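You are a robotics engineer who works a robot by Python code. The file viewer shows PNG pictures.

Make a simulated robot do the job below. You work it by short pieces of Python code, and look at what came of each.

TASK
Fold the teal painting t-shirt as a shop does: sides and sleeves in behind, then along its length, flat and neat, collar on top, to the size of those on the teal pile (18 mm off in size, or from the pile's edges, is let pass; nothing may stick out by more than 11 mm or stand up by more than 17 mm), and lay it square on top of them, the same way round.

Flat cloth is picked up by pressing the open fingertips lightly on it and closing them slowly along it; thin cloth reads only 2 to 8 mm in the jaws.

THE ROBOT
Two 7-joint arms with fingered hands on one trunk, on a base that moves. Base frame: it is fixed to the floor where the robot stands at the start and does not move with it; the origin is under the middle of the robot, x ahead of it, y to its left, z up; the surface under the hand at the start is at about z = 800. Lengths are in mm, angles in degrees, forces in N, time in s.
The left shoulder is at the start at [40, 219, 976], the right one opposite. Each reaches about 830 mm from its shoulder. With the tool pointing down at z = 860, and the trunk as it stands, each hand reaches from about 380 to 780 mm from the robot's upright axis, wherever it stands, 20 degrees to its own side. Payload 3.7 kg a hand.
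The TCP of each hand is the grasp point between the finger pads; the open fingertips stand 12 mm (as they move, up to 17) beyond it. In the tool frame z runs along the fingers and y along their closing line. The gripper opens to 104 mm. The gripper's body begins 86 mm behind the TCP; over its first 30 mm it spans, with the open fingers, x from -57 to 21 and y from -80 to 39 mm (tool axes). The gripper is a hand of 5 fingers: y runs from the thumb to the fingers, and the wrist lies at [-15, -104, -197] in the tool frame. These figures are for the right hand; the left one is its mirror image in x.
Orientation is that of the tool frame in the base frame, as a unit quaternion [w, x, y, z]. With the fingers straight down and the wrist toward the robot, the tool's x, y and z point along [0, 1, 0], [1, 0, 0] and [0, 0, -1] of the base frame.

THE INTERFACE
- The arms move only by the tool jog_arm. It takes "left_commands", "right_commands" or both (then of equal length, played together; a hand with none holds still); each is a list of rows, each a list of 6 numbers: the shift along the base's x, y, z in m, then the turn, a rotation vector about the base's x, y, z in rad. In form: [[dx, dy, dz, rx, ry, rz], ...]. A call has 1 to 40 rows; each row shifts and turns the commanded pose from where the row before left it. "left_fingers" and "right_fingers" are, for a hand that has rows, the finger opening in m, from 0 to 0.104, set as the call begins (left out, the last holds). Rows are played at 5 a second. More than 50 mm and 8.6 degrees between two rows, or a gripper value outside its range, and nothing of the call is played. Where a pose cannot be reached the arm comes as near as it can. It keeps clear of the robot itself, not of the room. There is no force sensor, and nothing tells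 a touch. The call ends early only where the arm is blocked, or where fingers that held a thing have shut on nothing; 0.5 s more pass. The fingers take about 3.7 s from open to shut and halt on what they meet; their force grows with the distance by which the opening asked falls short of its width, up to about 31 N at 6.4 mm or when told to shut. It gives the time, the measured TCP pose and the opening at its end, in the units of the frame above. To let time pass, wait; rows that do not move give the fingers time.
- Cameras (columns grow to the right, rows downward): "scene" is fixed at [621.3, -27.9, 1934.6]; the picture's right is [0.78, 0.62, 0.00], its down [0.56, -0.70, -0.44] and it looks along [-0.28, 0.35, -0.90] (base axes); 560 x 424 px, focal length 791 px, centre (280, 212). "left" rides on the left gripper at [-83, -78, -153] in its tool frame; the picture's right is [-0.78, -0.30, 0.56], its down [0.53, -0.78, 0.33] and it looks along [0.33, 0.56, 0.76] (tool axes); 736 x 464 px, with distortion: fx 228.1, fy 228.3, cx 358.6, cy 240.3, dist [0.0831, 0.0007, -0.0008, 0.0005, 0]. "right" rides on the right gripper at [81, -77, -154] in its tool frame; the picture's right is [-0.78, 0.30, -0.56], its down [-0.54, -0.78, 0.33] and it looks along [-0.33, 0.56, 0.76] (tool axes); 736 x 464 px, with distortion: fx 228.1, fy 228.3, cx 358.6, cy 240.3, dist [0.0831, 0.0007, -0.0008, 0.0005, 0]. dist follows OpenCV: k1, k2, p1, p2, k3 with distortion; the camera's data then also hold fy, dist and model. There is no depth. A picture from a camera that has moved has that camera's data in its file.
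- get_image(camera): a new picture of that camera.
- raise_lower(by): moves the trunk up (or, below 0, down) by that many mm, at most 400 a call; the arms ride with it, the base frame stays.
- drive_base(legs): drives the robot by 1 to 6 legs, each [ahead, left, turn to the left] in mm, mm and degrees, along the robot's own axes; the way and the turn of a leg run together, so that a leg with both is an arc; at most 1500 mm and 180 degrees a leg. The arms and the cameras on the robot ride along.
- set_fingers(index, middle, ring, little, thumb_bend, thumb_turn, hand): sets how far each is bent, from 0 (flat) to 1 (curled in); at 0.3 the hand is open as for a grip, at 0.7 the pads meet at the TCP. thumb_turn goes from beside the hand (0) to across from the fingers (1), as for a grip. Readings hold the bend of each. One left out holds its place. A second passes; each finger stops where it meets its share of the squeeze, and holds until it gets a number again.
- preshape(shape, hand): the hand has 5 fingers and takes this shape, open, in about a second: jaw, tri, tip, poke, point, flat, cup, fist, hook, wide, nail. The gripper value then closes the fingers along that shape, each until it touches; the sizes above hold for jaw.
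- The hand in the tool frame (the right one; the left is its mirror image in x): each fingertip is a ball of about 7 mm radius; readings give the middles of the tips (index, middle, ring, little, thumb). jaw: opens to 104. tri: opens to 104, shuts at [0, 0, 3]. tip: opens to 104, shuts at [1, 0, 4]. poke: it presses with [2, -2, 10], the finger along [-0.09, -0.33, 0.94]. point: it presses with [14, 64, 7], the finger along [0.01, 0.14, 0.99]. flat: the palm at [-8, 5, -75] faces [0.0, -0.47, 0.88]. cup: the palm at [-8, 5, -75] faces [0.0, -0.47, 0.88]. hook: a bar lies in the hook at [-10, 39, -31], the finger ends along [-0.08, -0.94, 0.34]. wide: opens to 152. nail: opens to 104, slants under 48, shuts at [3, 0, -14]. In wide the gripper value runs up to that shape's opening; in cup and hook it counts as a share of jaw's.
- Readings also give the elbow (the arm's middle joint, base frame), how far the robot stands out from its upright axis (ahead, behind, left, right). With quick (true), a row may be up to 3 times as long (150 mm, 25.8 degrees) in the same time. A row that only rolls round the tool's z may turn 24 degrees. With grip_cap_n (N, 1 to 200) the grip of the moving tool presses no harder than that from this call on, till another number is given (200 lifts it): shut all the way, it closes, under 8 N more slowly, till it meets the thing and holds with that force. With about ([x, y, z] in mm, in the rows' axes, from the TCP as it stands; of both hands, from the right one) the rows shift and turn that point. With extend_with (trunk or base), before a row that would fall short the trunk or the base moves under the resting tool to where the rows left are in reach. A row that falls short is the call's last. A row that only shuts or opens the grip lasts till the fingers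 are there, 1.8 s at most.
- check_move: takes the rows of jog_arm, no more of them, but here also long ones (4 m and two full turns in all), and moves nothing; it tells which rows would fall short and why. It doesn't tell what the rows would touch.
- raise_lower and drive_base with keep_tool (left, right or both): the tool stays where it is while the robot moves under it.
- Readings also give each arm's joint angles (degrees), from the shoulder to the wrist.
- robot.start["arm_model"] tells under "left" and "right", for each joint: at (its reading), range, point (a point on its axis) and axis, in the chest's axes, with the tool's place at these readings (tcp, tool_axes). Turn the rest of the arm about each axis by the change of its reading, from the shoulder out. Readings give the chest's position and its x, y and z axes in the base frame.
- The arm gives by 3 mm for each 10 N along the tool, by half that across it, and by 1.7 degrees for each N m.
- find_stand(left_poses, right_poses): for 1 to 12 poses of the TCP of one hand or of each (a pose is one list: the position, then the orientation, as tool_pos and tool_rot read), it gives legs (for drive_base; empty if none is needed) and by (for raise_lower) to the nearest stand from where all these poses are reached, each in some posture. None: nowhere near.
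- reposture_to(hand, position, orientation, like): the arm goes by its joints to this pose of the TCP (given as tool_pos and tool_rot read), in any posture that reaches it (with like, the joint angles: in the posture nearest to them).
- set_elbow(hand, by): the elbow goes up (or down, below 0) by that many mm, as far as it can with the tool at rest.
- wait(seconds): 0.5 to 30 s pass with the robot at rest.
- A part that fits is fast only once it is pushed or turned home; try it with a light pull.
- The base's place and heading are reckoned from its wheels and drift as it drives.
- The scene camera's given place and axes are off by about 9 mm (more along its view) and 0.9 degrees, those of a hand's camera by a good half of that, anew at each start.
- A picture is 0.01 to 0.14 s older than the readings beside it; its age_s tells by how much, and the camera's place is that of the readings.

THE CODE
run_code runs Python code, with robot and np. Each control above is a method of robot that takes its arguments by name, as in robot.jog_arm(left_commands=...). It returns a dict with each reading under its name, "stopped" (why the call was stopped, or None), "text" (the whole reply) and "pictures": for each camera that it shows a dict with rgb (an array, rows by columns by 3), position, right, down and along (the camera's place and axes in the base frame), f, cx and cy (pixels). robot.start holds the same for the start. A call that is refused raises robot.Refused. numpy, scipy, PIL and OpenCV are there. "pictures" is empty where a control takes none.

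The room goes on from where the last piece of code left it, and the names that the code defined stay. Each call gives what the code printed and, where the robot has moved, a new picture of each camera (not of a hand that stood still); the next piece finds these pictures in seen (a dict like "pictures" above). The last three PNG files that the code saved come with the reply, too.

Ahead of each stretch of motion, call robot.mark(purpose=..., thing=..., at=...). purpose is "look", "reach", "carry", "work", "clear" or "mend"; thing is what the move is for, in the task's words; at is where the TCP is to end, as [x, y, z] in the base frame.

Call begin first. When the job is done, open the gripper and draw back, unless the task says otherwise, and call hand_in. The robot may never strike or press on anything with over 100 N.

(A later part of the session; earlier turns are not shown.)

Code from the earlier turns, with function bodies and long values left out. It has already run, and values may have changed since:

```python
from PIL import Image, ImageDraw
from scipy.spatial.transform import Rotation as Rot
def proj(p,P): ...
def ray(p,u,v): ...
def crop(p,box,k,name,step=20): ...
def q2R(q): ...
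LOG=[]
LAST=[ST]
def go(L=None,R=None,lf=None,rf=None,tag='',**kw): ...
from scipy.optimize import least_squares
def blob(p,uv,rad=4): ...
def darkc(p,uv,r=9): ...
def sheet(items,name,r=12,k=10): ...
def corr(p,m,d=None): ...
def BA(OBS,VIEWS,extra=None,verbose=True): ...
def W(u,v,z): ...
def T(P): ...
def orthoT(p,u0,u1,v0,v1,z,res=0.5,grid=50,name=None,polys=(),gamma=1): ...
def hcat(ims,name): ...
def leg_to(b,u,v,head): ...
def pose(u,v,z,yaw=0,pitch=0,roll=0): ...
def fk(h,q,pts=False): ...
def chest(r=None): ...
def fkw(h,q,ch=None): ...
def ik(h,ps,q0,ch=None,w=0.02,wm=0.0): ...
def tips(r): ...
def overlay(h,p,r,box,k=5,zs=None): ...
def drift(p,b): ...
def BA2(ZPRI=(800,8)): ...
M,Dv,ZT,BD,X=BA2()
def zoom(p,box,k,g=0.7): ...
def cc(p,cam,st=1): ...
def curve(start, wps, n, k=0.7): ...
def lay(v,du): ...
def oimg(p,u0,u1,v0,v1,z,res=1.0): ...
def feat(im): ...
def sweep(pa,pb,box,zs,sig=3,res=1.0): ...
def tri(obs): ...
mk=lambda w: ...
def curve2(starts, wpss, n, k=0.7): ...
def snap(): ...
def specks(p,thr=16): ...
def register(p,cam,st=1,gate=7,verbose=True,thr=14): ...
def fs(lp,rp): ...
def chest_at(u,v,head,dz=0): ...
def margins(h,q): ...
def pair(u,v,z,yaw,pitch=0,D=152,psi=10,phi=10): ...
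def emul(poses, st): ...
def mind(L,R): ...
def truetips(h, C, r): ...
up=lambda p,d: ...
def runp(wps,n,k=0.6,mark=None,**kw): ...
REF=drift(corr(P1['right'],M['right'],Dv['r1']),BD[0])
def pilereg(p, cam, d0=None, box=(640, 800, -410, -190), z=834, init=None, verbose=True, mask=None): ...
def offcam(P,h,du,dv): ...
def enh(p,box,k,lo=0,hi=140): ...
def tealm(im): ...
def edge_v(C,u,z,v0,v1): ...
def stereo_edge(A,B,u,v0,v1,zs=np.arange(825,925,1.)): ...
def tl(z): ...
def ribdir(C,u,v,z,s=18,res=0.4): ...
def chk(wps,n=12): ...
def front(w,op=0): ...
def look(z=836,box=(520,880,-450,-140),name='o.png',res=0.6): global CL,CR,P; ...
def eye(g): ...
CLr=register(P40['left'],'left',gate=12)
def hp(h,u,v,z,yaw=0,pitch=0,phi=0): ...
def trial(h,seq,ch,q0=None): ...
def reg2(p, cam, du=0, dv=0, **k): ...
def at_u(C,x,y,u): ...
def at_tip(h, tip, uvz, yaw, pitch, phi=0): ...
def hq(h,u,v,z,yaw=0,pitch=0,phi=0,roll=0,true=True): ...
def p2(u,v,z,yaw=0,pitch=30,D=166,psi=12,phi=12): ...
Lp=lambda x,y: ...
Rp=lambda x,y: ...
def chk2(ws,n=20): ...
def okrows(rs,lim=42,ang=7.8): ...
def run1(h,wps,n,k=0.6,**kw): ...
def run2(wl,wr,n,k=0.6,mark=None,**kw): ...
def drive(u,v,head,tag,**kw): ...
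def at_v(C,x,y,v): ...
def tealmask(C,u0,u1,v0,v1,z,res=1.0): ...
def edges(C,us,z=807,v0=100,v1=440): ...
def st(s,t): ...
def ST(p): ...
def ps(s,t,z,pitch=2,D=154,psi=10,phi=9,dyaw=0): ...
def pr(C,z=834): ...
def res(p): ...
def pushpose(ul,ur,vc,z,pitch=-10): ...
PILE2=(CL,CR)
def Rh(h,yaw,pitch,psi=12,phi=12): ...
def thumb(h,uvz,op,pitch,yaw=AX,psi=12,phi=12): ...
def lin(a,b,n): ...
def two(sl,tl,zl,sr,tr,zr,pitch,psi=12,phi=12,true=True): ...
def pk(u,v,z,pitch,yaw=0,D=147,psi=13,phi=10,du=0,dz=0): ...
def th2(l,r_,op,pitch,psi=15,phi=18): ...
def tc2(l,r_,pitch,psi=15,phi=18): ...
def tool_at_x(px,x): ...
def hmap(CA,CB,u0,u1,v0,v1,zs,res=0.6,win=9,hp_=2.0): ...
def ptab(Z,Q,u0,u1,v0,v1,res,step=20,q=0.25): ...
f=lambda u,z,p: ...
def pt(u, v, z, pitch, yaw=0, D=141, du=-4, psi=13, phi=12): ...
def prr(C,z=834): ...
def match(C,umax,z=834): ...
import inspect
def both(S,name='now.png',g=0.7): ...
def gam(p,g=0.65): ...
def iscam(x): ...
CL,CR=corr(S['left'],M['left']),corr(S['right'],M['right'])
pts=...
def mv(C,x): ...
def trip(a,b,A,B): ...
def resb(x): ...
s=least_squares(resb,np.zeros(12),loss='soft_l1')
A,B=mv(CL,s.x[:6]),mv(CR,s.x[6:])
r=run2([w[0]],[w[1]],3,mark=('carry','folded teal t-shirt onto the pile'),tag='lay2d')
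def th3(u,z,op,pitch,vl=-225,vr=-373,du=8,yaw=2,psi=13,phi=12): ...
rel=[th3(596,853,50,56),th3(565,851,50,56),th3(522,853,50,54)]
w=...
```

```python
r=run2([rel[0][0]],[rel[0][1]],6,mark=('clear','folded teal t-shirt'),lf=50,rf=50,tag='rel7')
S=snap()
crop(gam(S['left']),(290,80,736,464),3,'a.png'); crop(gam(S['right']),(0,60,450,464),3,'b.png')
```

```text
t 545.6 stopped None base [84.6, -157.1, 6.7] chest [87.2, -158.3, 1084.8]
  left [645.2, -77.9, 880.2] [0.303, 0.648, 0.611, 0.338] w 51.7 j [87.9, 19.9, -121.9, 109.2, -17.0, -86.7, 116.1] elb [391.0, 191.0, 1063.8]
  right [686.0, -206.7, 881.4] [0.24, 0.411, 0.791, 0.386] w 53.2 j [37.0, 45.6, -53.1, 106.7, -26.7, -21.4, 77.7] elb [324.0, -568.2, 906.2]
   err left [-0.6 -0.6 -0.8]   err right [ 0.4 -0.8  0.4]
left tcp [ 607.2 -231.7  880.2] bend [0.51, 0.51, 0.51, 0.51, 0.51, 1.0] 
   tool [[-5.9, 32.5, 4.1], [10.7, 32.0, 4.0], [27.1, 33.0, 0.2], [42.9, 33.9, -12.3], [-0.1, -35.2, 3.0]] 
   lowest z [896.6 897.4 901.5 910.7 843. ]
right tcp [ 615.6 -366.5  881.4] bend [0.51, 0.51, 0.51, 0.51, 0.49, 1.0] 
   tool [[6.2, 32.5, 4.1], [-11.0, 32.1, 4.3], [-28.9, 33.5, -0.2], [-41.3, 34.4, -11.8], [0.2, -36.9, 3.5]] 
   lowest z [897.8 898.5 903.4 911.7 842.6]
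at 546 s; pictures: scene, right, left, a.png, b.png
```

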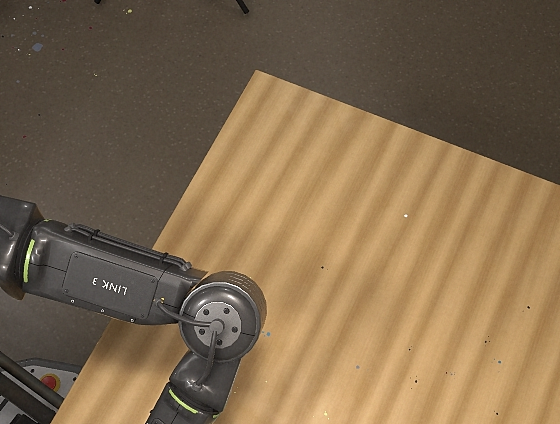

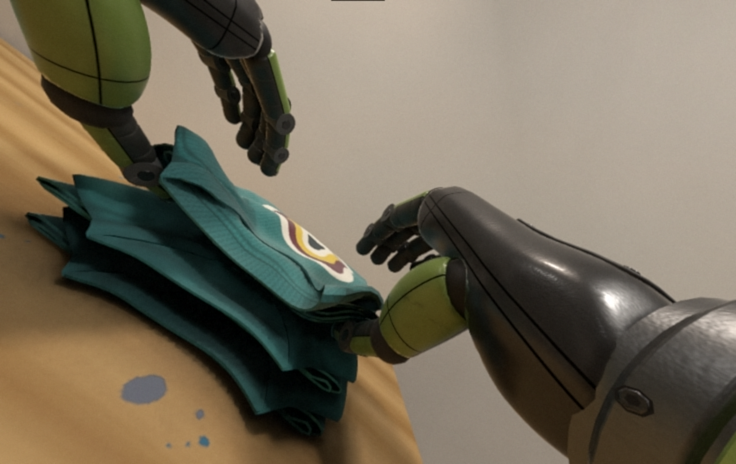

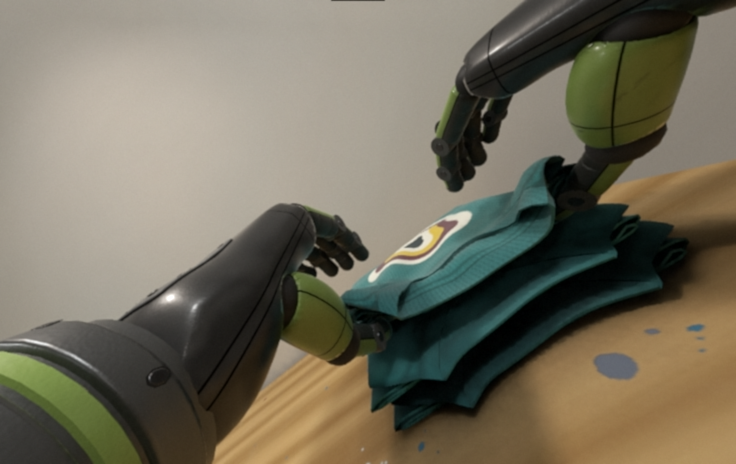

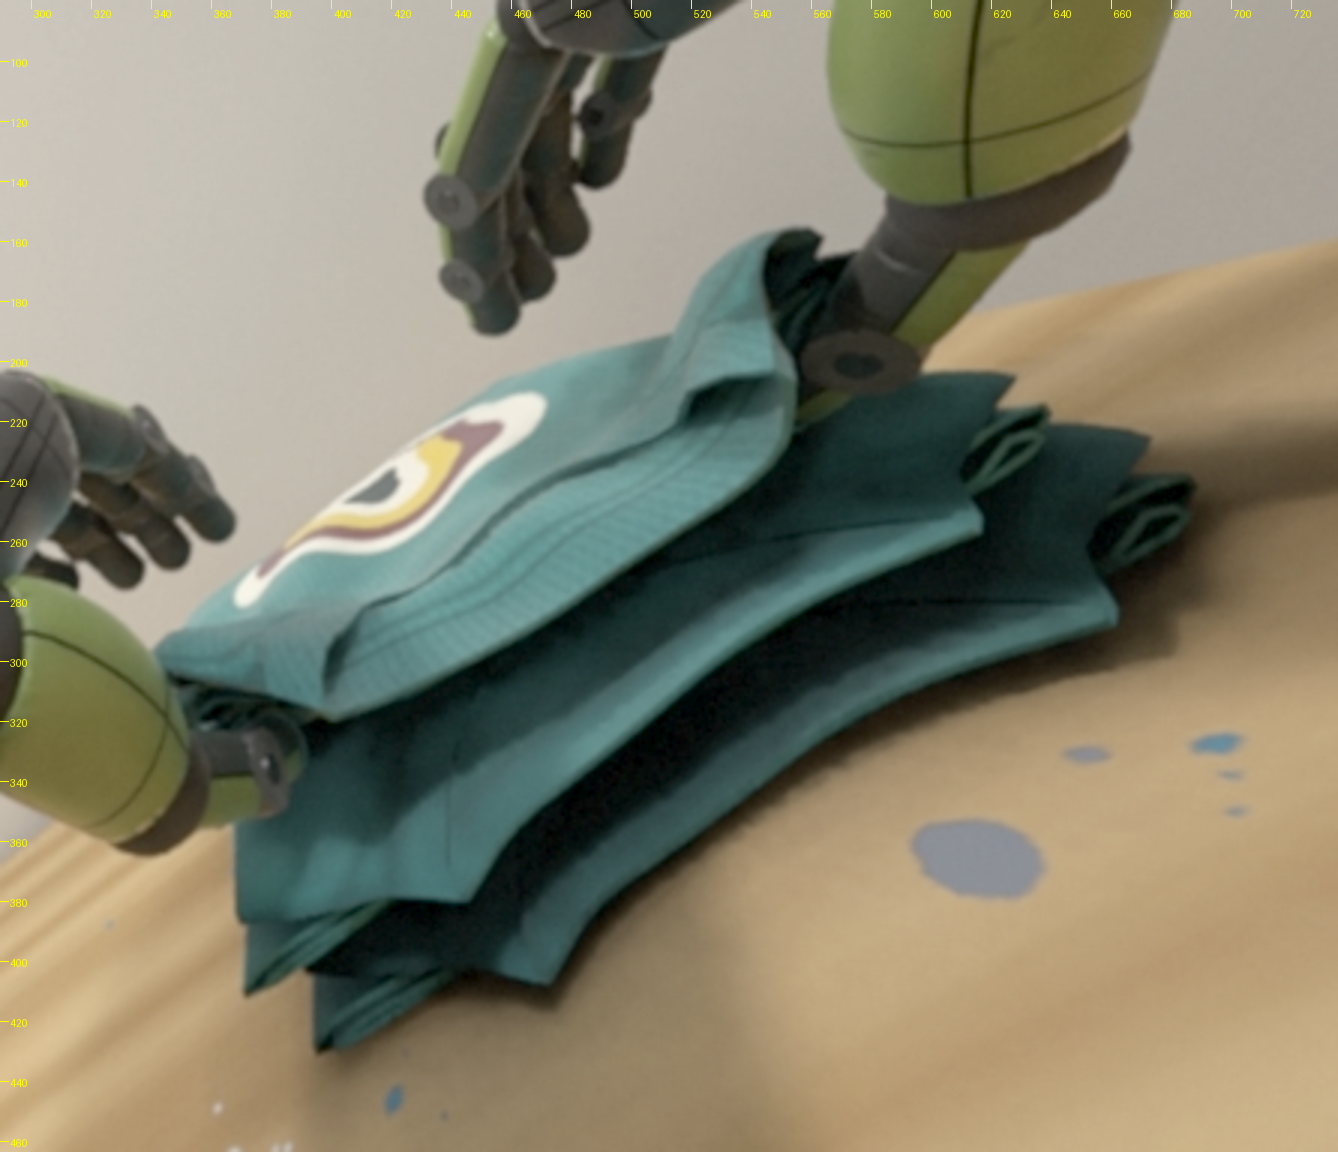

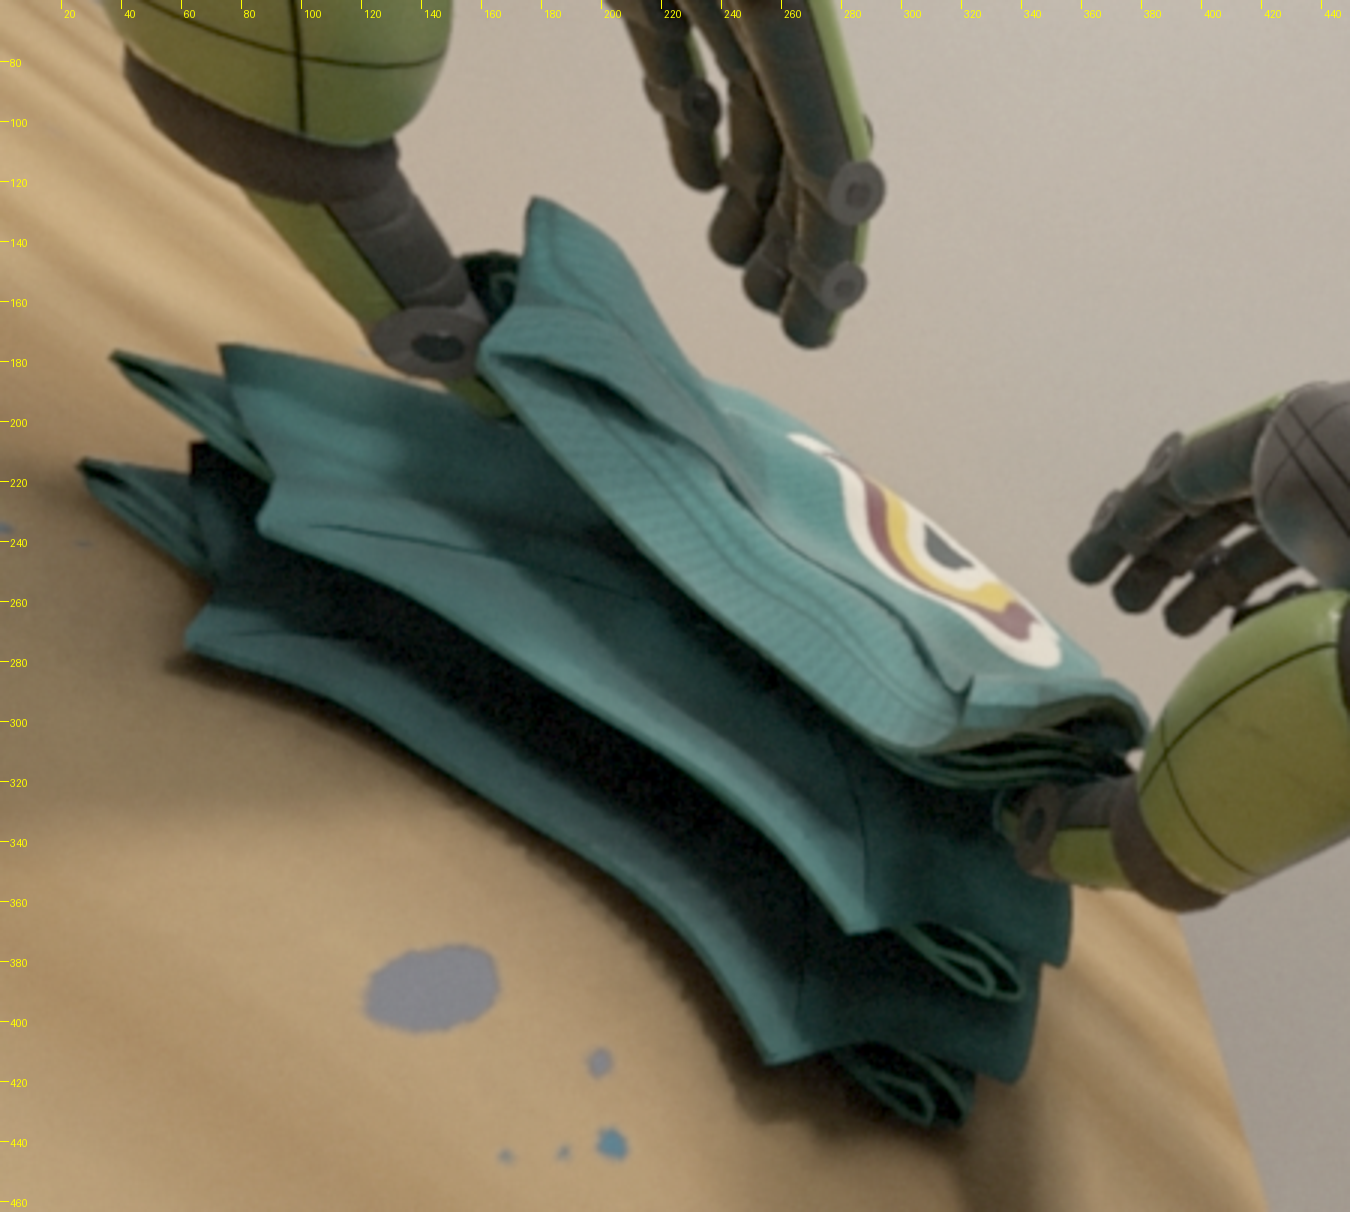

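```python
rel=[th3(565,853,50,56),th3(522,856,50,53)]
r=run2([w[0] for w in rel],[w[1] for w in rel],8,mark=('clear','folded teal t-shirt'),tag='out7')
S=snap(); SNEAR=S
crop(gam(S['left']),(290,80,736,464),3,'a.png'); crop(gam(S['right']),(0,60,450,464),3,'b.png')
```

```text
t 547.9 stopped None base [84.6, -157.1, 6.7] chest [86.7, -158.8, 1085.3]
  left [575.2, -95.8, 882.3] [0.292, 0.653, 0.621, 0.319] w 49.8 j [85.9, 18.8, -120.7, 121.7, -15.5, -99.2, 112.0] elb [392.2, 184.1, 1054.1]
  right [615.4, -225.5, 882.7] [0.225, 0.419, 0.799, 0.368] w 50.2 j [31.0, 55.1, -53.4, 122.5, -25.0, -29.7, 78.3] elb [287.9, -608.1, 924.9]
   err left [-0.2 -1.  -0.8]   err right [ 0.2 -2.1 -0.4]
left tcp [ 534.9 -232.1  882.3] bend [0.51, 0.51, 0.51, 0.51, 0.51, 1.0] 
   tool [[-5.9, 32.5, 4.1], [10.7, 32.0, 4.0], [27.1, 33.0, 0.2], [42.9, 33.9, -12.3], [0.9, -33.1, 2.1]] 
   lowest z [897.7 898.3 902.3 911.7 848.3]
right tcp [ 542.6 -367.7  882.7] bend [0.51, 0.51, 0.51, 0.51, 0.5, 1.0] 
   tool [[6.2, 32.5, 4.1], [-11.0, 32.1, 4.3], [-28.9, 33.5, -0.2], [-41.3, 34.4, -11.8], [-0.2, -32.8, 2.6]] 
   lowest z [898.  898.5 903.3 911.9 848.6]
at 548 s; pictures: scene, right, left, a.png, b.png
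```

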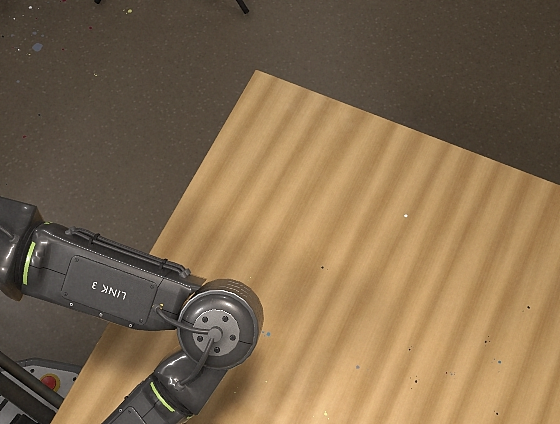

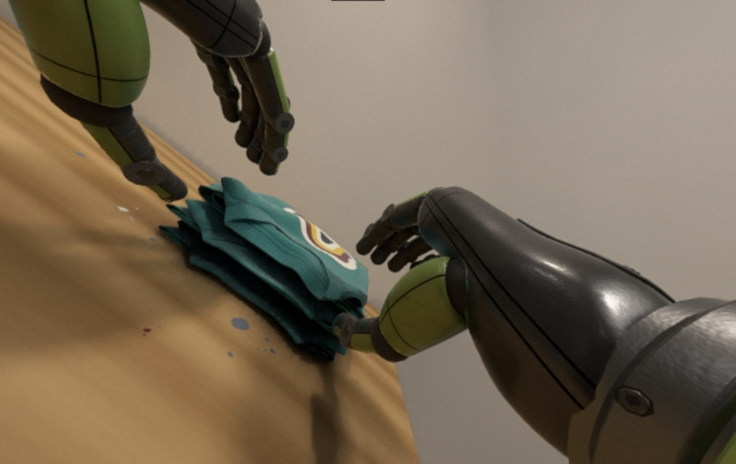

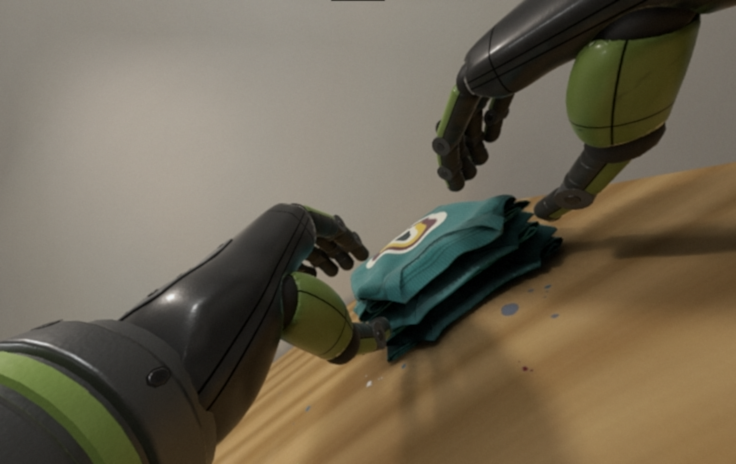

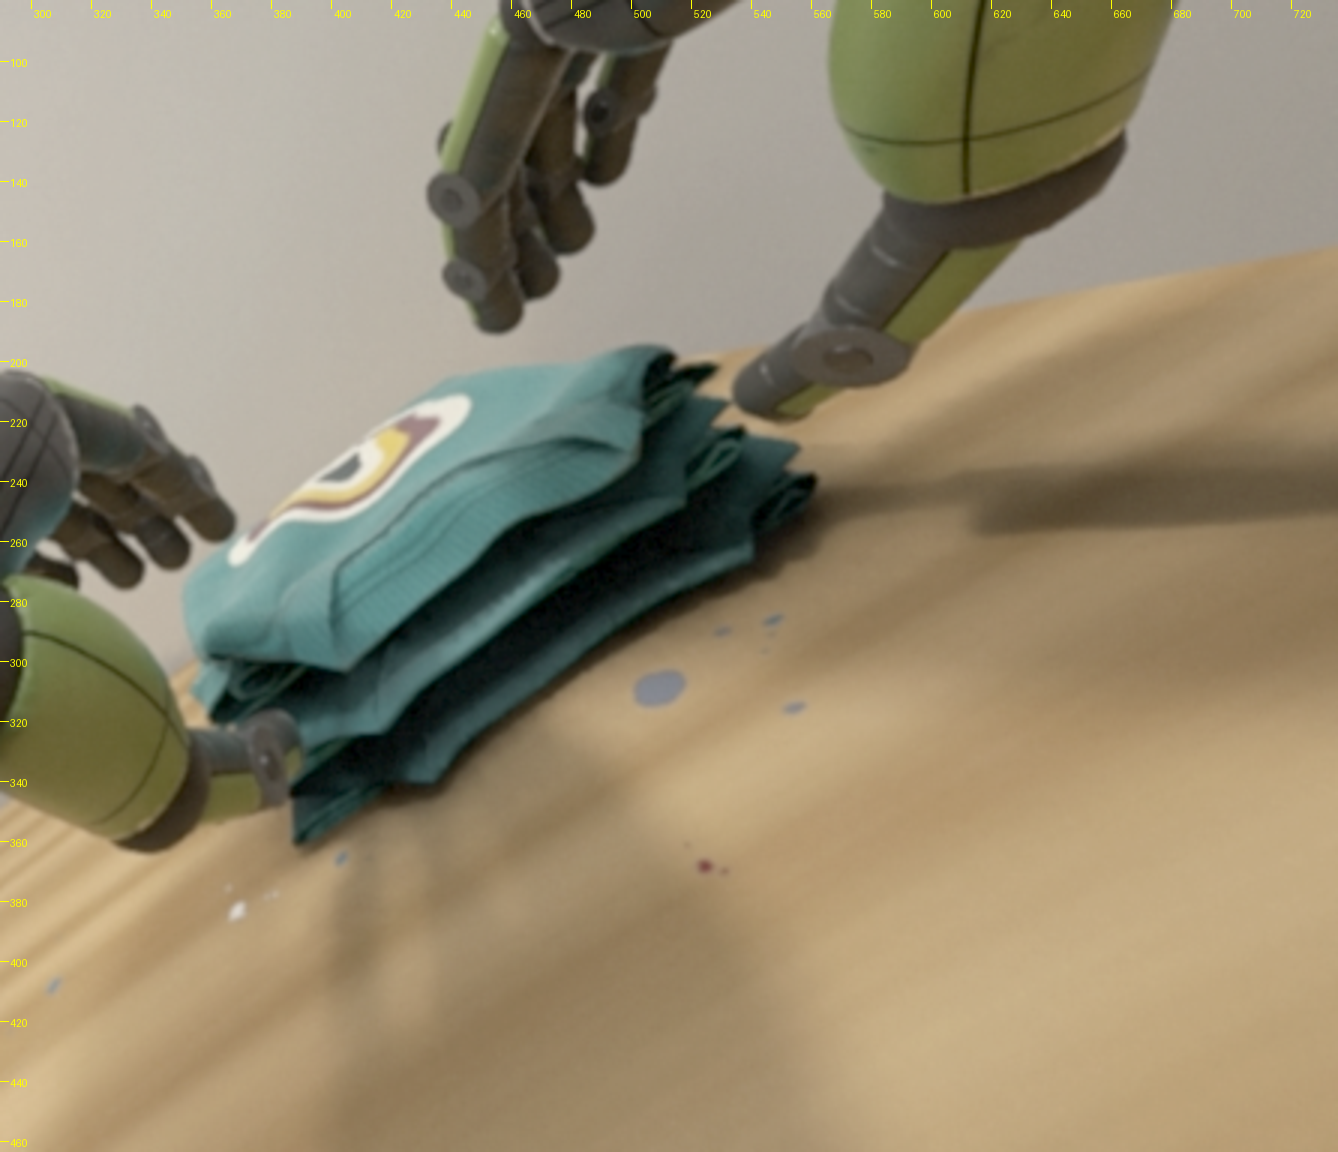

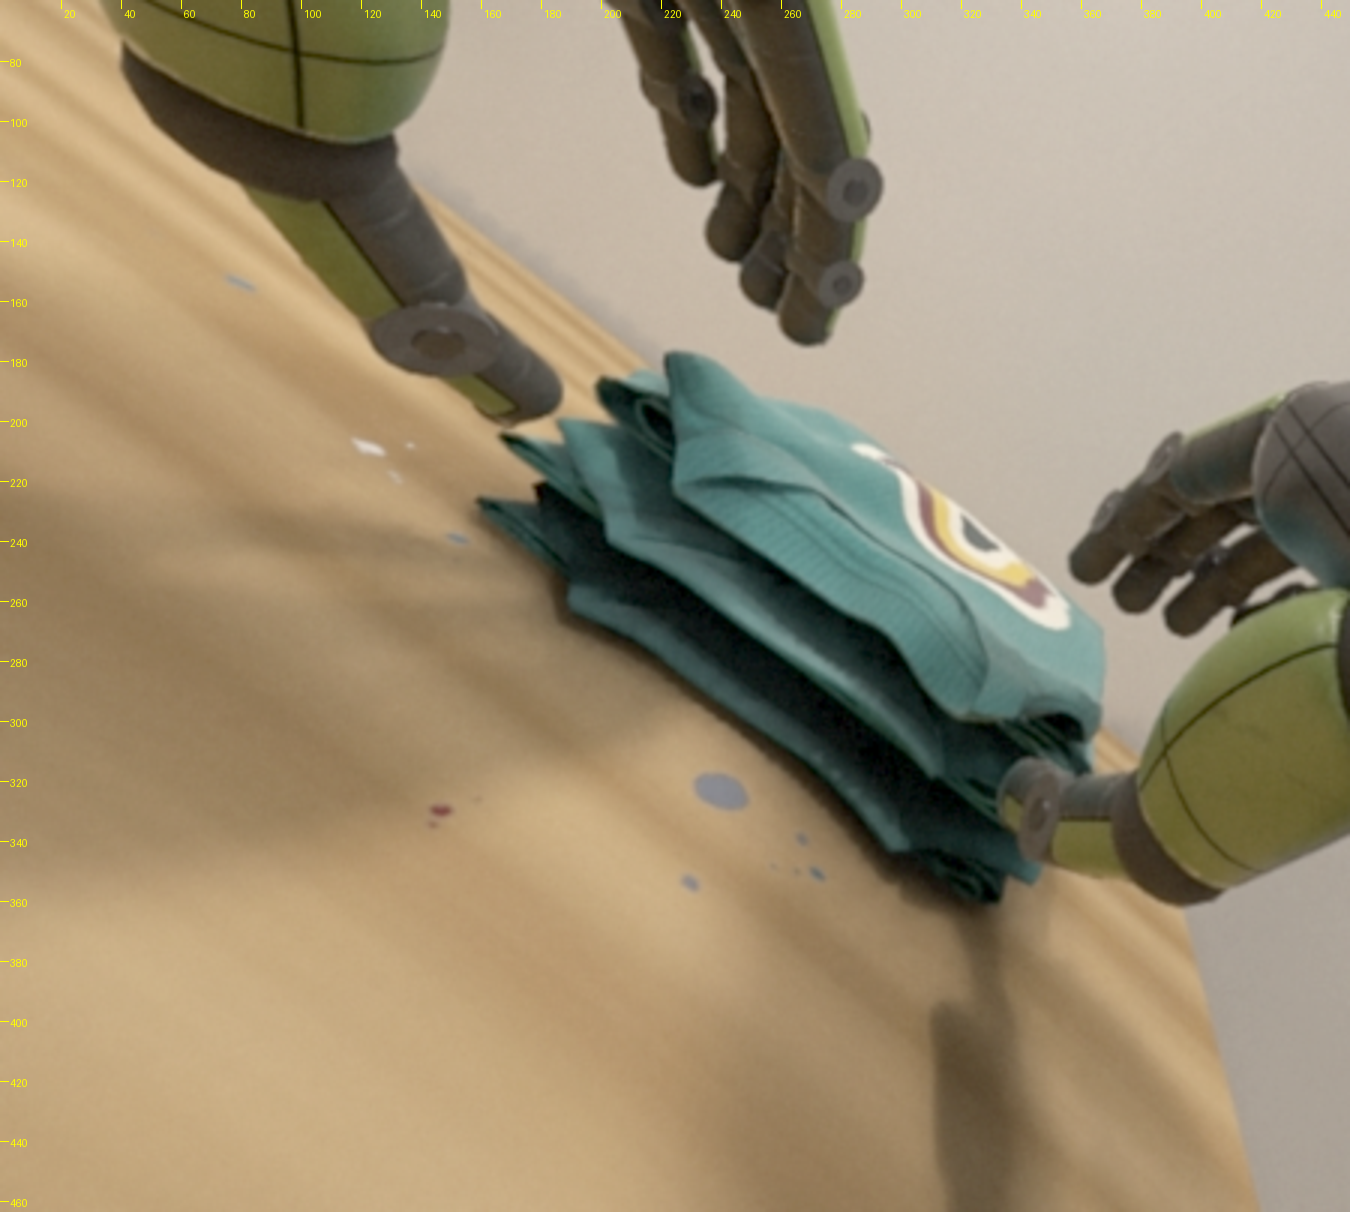

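```python
wv=[pt(550,-297,930,38,0,150,0),pt(680,-295,925,-4,0,160,0)]
r=run2([w[0] for w in wv],[w[1] for w in wv],16,mark=('look','folded teal t-shirt on the pile'),tag='hover7')
S=snap(); SH1=S; CL,CR=corr(S['left'],M['left']),corr(S['right'],M['right'])
a=orthoT(CL,500,860,-460,-130,855,0.5,gamma=0.7); b=orthoT(CR,500,860,-460,-130,855,0.5,gamma=0.7)
Image.fromarray(np.concatenate([np.array(a),np.array(b)],1)).save('o.png')
```

```text
t 551.6 stopped None base [84.6, -157.1, 6.7] chest [88.9, -157.8, 1086.2]
  left [711.5, -44.8, 924.4] [0.055, 0.695, 0.71, -0.103] w 49.8 j [99.5, 21.2, -99.6, 71.0, 83.2, -55.9, 53.4] elb [385.9, 194.0, 1133.2]
  right [750.5, -199.6, 925.2] [-0.116, 0.52, 0.846, 0.029] w 50.2 j [85.4, 25.7, -72.2, 59.3, 82.7, -66.5, 15.3] elb [455.1, -456.9, 1068.7]
   err left [-0.3 -0.7 -0.6]   err right [-0.  -0.2  0.2]
left tcp [ 679.5 -215.6  924.4] bend [0.51, 0.51, 0.51, 0.51, 0.51, 1.0] 
   tool [[-5.9, 32.5, 4.1], [10.7, 32.0, 4.0], [27.1, 33.0, 0.2], [42.9, 33.9, -12.3], [0.9, -33.1, 2.1]] 
   lowest z [912.4 908.9 908.9 917.5 917.5]
right tcp [ 679.9 -375.2  925.2] bend [0.51, 0.51, 0.51, 0.51, 0.5, 1.0] 
   tool [[6.2, 32.5, 4.1], [-11.0, 32.1, 4.3], [-28.9, 33.5, -0.2], [-41.3, 34.4, -11.8], [-0.2, -32.8, 2.6]] 
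   lowest z [913.3 909.2 909.5 917.9 918. ]
at 552 s; pictures: scene, right, left, o.png
```

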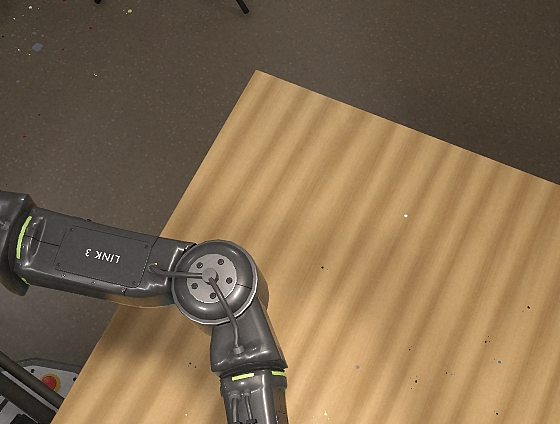

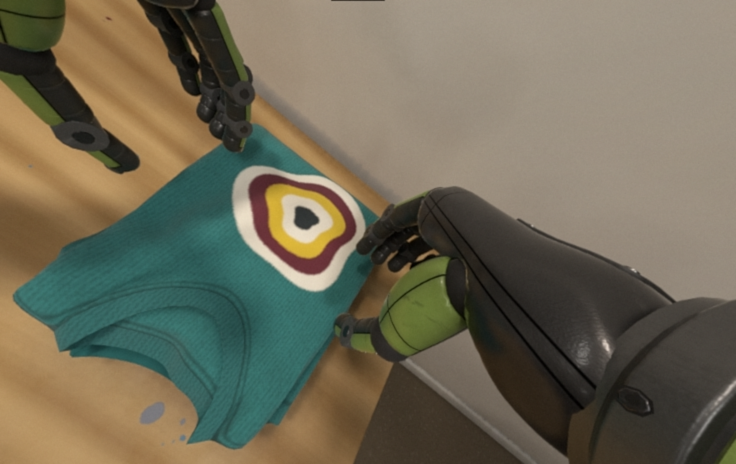

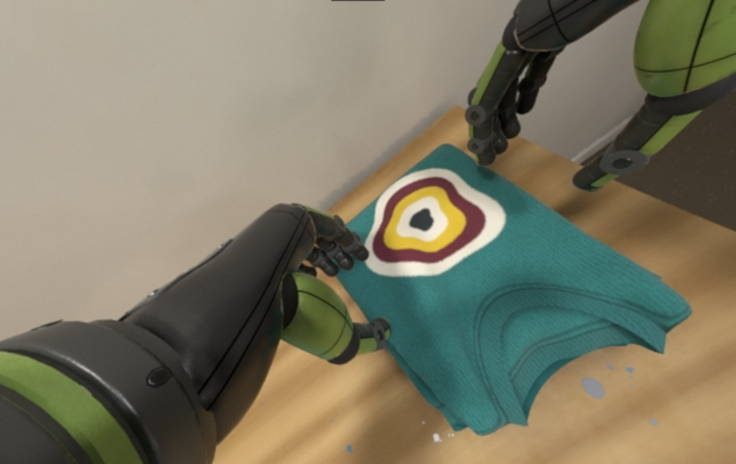

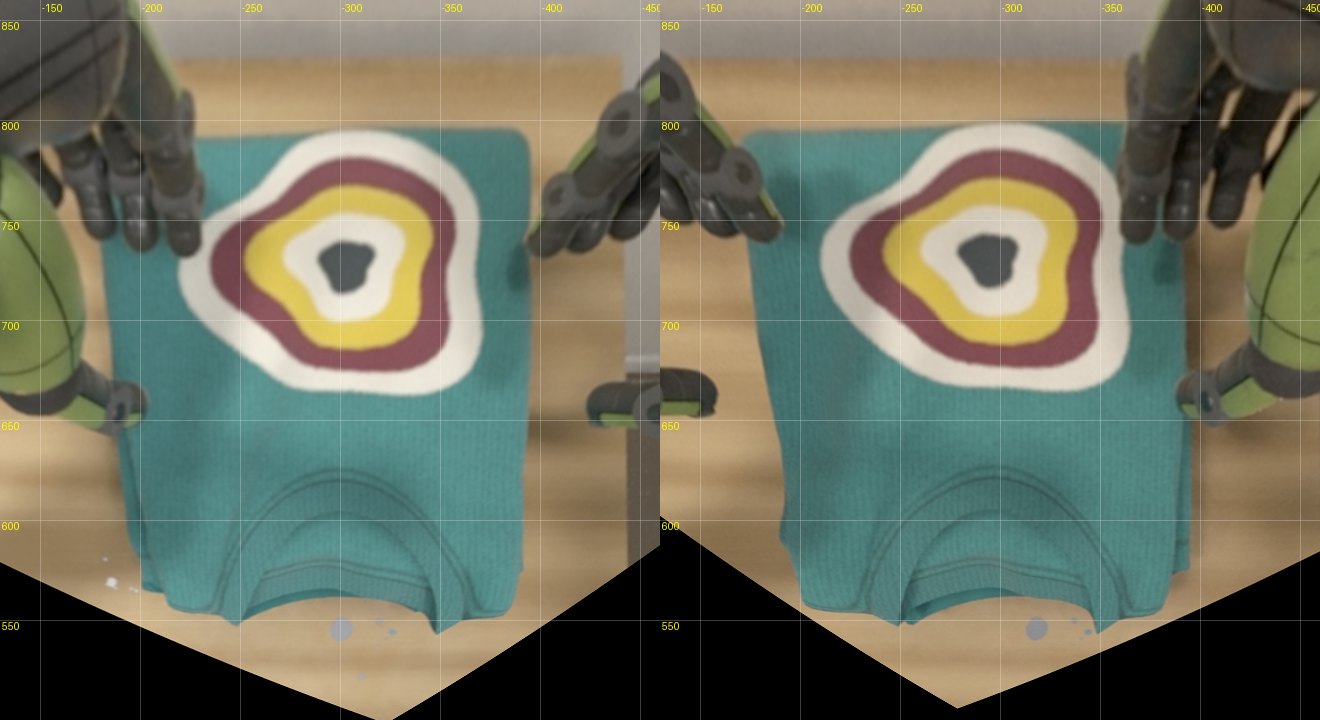

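```python
crop(gam(S['left']),(400,290,736,464),4,'a.png'); crop(gam(S['right']),(0,280,320,464),4,'b.png')
a=orthoT(CL,480,900,-500,-100,802,0.5,gamma=0.7); b=orthoT(CR,480,900,-500,-100,802,0.5,gamma=0.7)
Image.fromarray(np.concatenate([np.array(a),np.array(b)],1)).save('o.png')
```

```text
at 552 s; pictures: a.png, b.png, o.png
```

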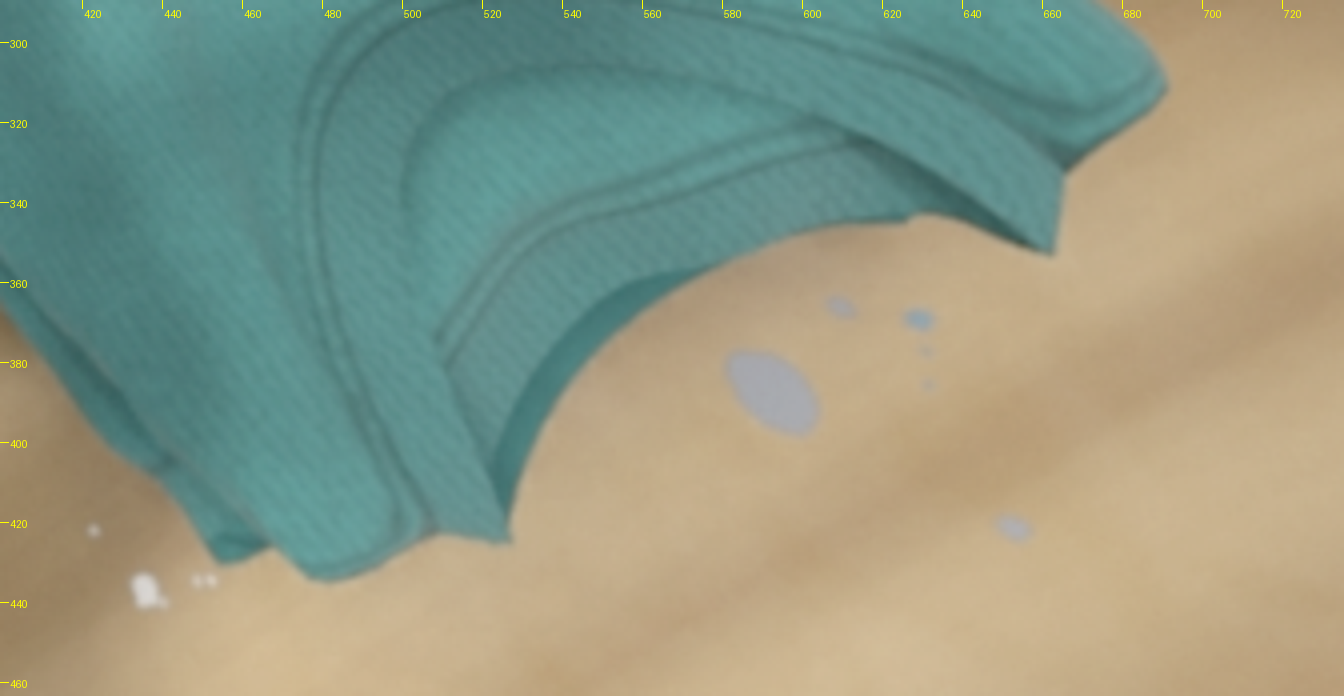

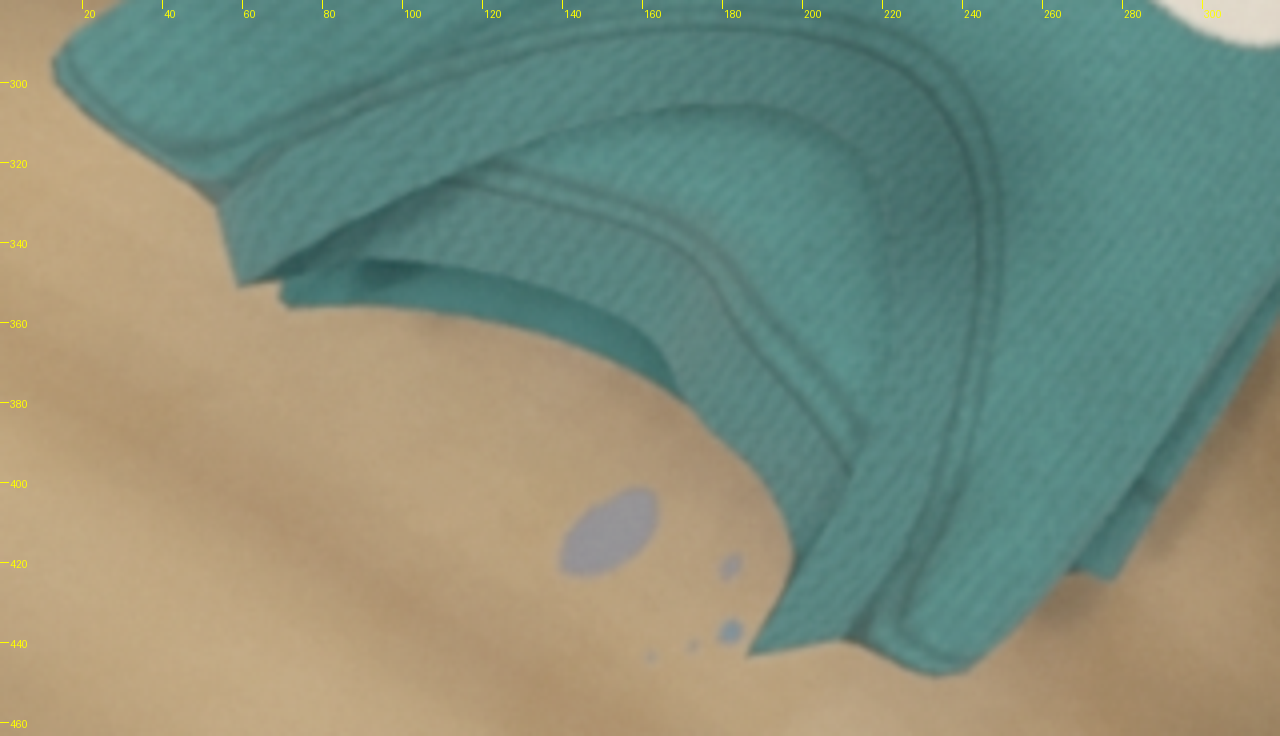

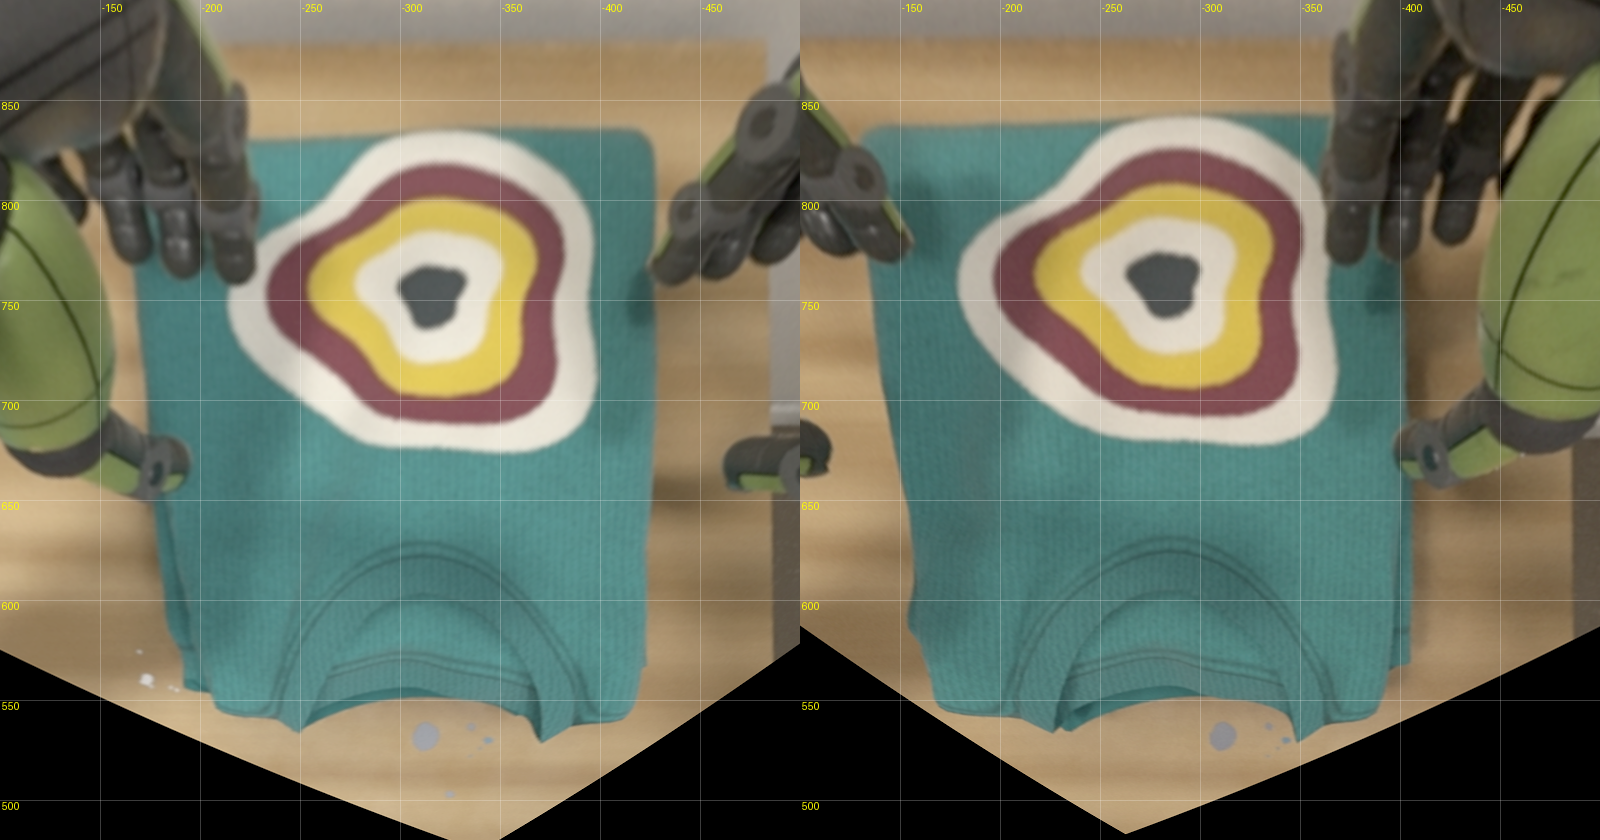

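```python
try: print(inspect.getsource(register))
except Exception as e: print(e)
zs=np.arange(825,895,1.0)
Z,Q=hmap(CL,CR,535,810,-405,-175,zs,win=6); ptab(Z,Q,535,810,-405,-175,0.6,15,0.3)
import matplotlib; matplotlib.use('Agg')
```

```text
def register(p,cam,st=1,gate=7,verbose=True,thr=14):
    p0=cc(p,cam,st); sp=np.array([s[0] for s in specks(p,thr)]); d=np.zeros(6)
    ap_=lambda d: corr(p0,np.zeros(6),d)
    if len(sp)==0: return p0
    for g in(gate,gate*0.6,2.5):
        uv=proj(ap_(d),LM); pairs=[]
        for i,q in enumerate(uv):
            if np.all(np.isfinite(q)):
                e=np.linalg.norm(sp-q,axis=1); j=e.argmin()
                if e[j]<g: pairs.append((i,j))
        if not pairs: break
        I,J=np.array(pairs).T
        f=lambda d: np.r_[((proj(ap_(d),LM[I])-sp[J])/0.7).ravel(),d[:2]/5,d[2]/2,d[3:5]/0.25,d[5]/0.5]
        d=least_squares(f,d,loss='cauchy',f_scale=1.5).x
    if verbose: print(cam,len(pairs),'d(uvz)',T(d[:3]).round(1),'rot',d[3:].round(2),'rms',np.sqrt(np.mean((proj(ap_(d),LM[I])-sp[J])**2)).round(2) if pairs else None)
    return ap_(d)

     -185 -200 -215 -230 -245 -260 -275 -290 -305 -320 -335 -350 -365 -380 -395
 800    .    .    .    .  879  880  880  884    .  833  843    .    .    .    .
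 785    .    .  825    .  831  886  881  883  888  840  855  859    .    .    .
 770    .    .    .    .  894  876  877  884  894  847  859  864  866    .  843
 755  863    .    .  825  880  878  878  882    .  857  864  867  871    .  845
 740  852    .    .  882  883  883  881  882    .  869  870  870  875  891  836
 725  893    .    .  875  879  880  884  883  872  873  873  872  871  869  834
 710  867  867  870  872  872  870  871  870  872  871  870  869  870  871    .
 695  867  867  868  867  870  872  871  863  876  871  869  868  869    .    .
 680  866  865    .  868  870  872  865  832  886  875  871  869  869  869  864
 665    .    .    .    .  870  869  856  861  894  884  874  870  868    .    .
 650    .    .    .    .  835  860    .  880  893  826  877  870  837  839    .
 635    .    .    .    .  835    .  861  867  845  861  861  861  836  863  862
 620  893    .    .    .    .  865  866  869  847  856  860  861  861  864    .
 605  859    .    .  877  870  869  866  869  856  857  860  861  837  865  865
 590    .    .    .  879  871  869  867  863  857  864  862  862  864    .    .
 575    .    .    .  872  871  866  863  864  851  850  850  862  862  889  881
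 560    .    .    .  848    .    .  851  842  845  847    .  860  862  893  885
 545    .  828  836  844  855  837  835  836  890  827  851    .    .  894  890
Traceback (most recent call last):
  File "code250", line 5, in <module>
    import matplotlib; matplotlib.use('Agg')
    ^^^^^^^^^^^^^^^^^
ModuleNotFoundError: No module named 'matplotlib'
at 552 s; pictures: none, as the robot has not moved
```

```python
a=orthoT(PILE2[0],480,900,-500,-100,802,0.5,gamma=0.7); b=orthoT(PILE2[1],480,900,-500,-100,802,0.5,gamma=0.7)
Image.fromarray(np.concatenate([np.array(a),np.array(b)],1)).save('o.png')
a=orthoT(CLr,480,900,-500,-100,830,0.5,gamma=0.7); b=orthoT(REF,480,900,-500,-100,830,0.5,gamma=0.7)
Image.fromarray(np.concatenate([np.array(a),np.array(b)],1)).save('o2.png')
```

```text
at 552 s; pictures: o.png, o2.png
```

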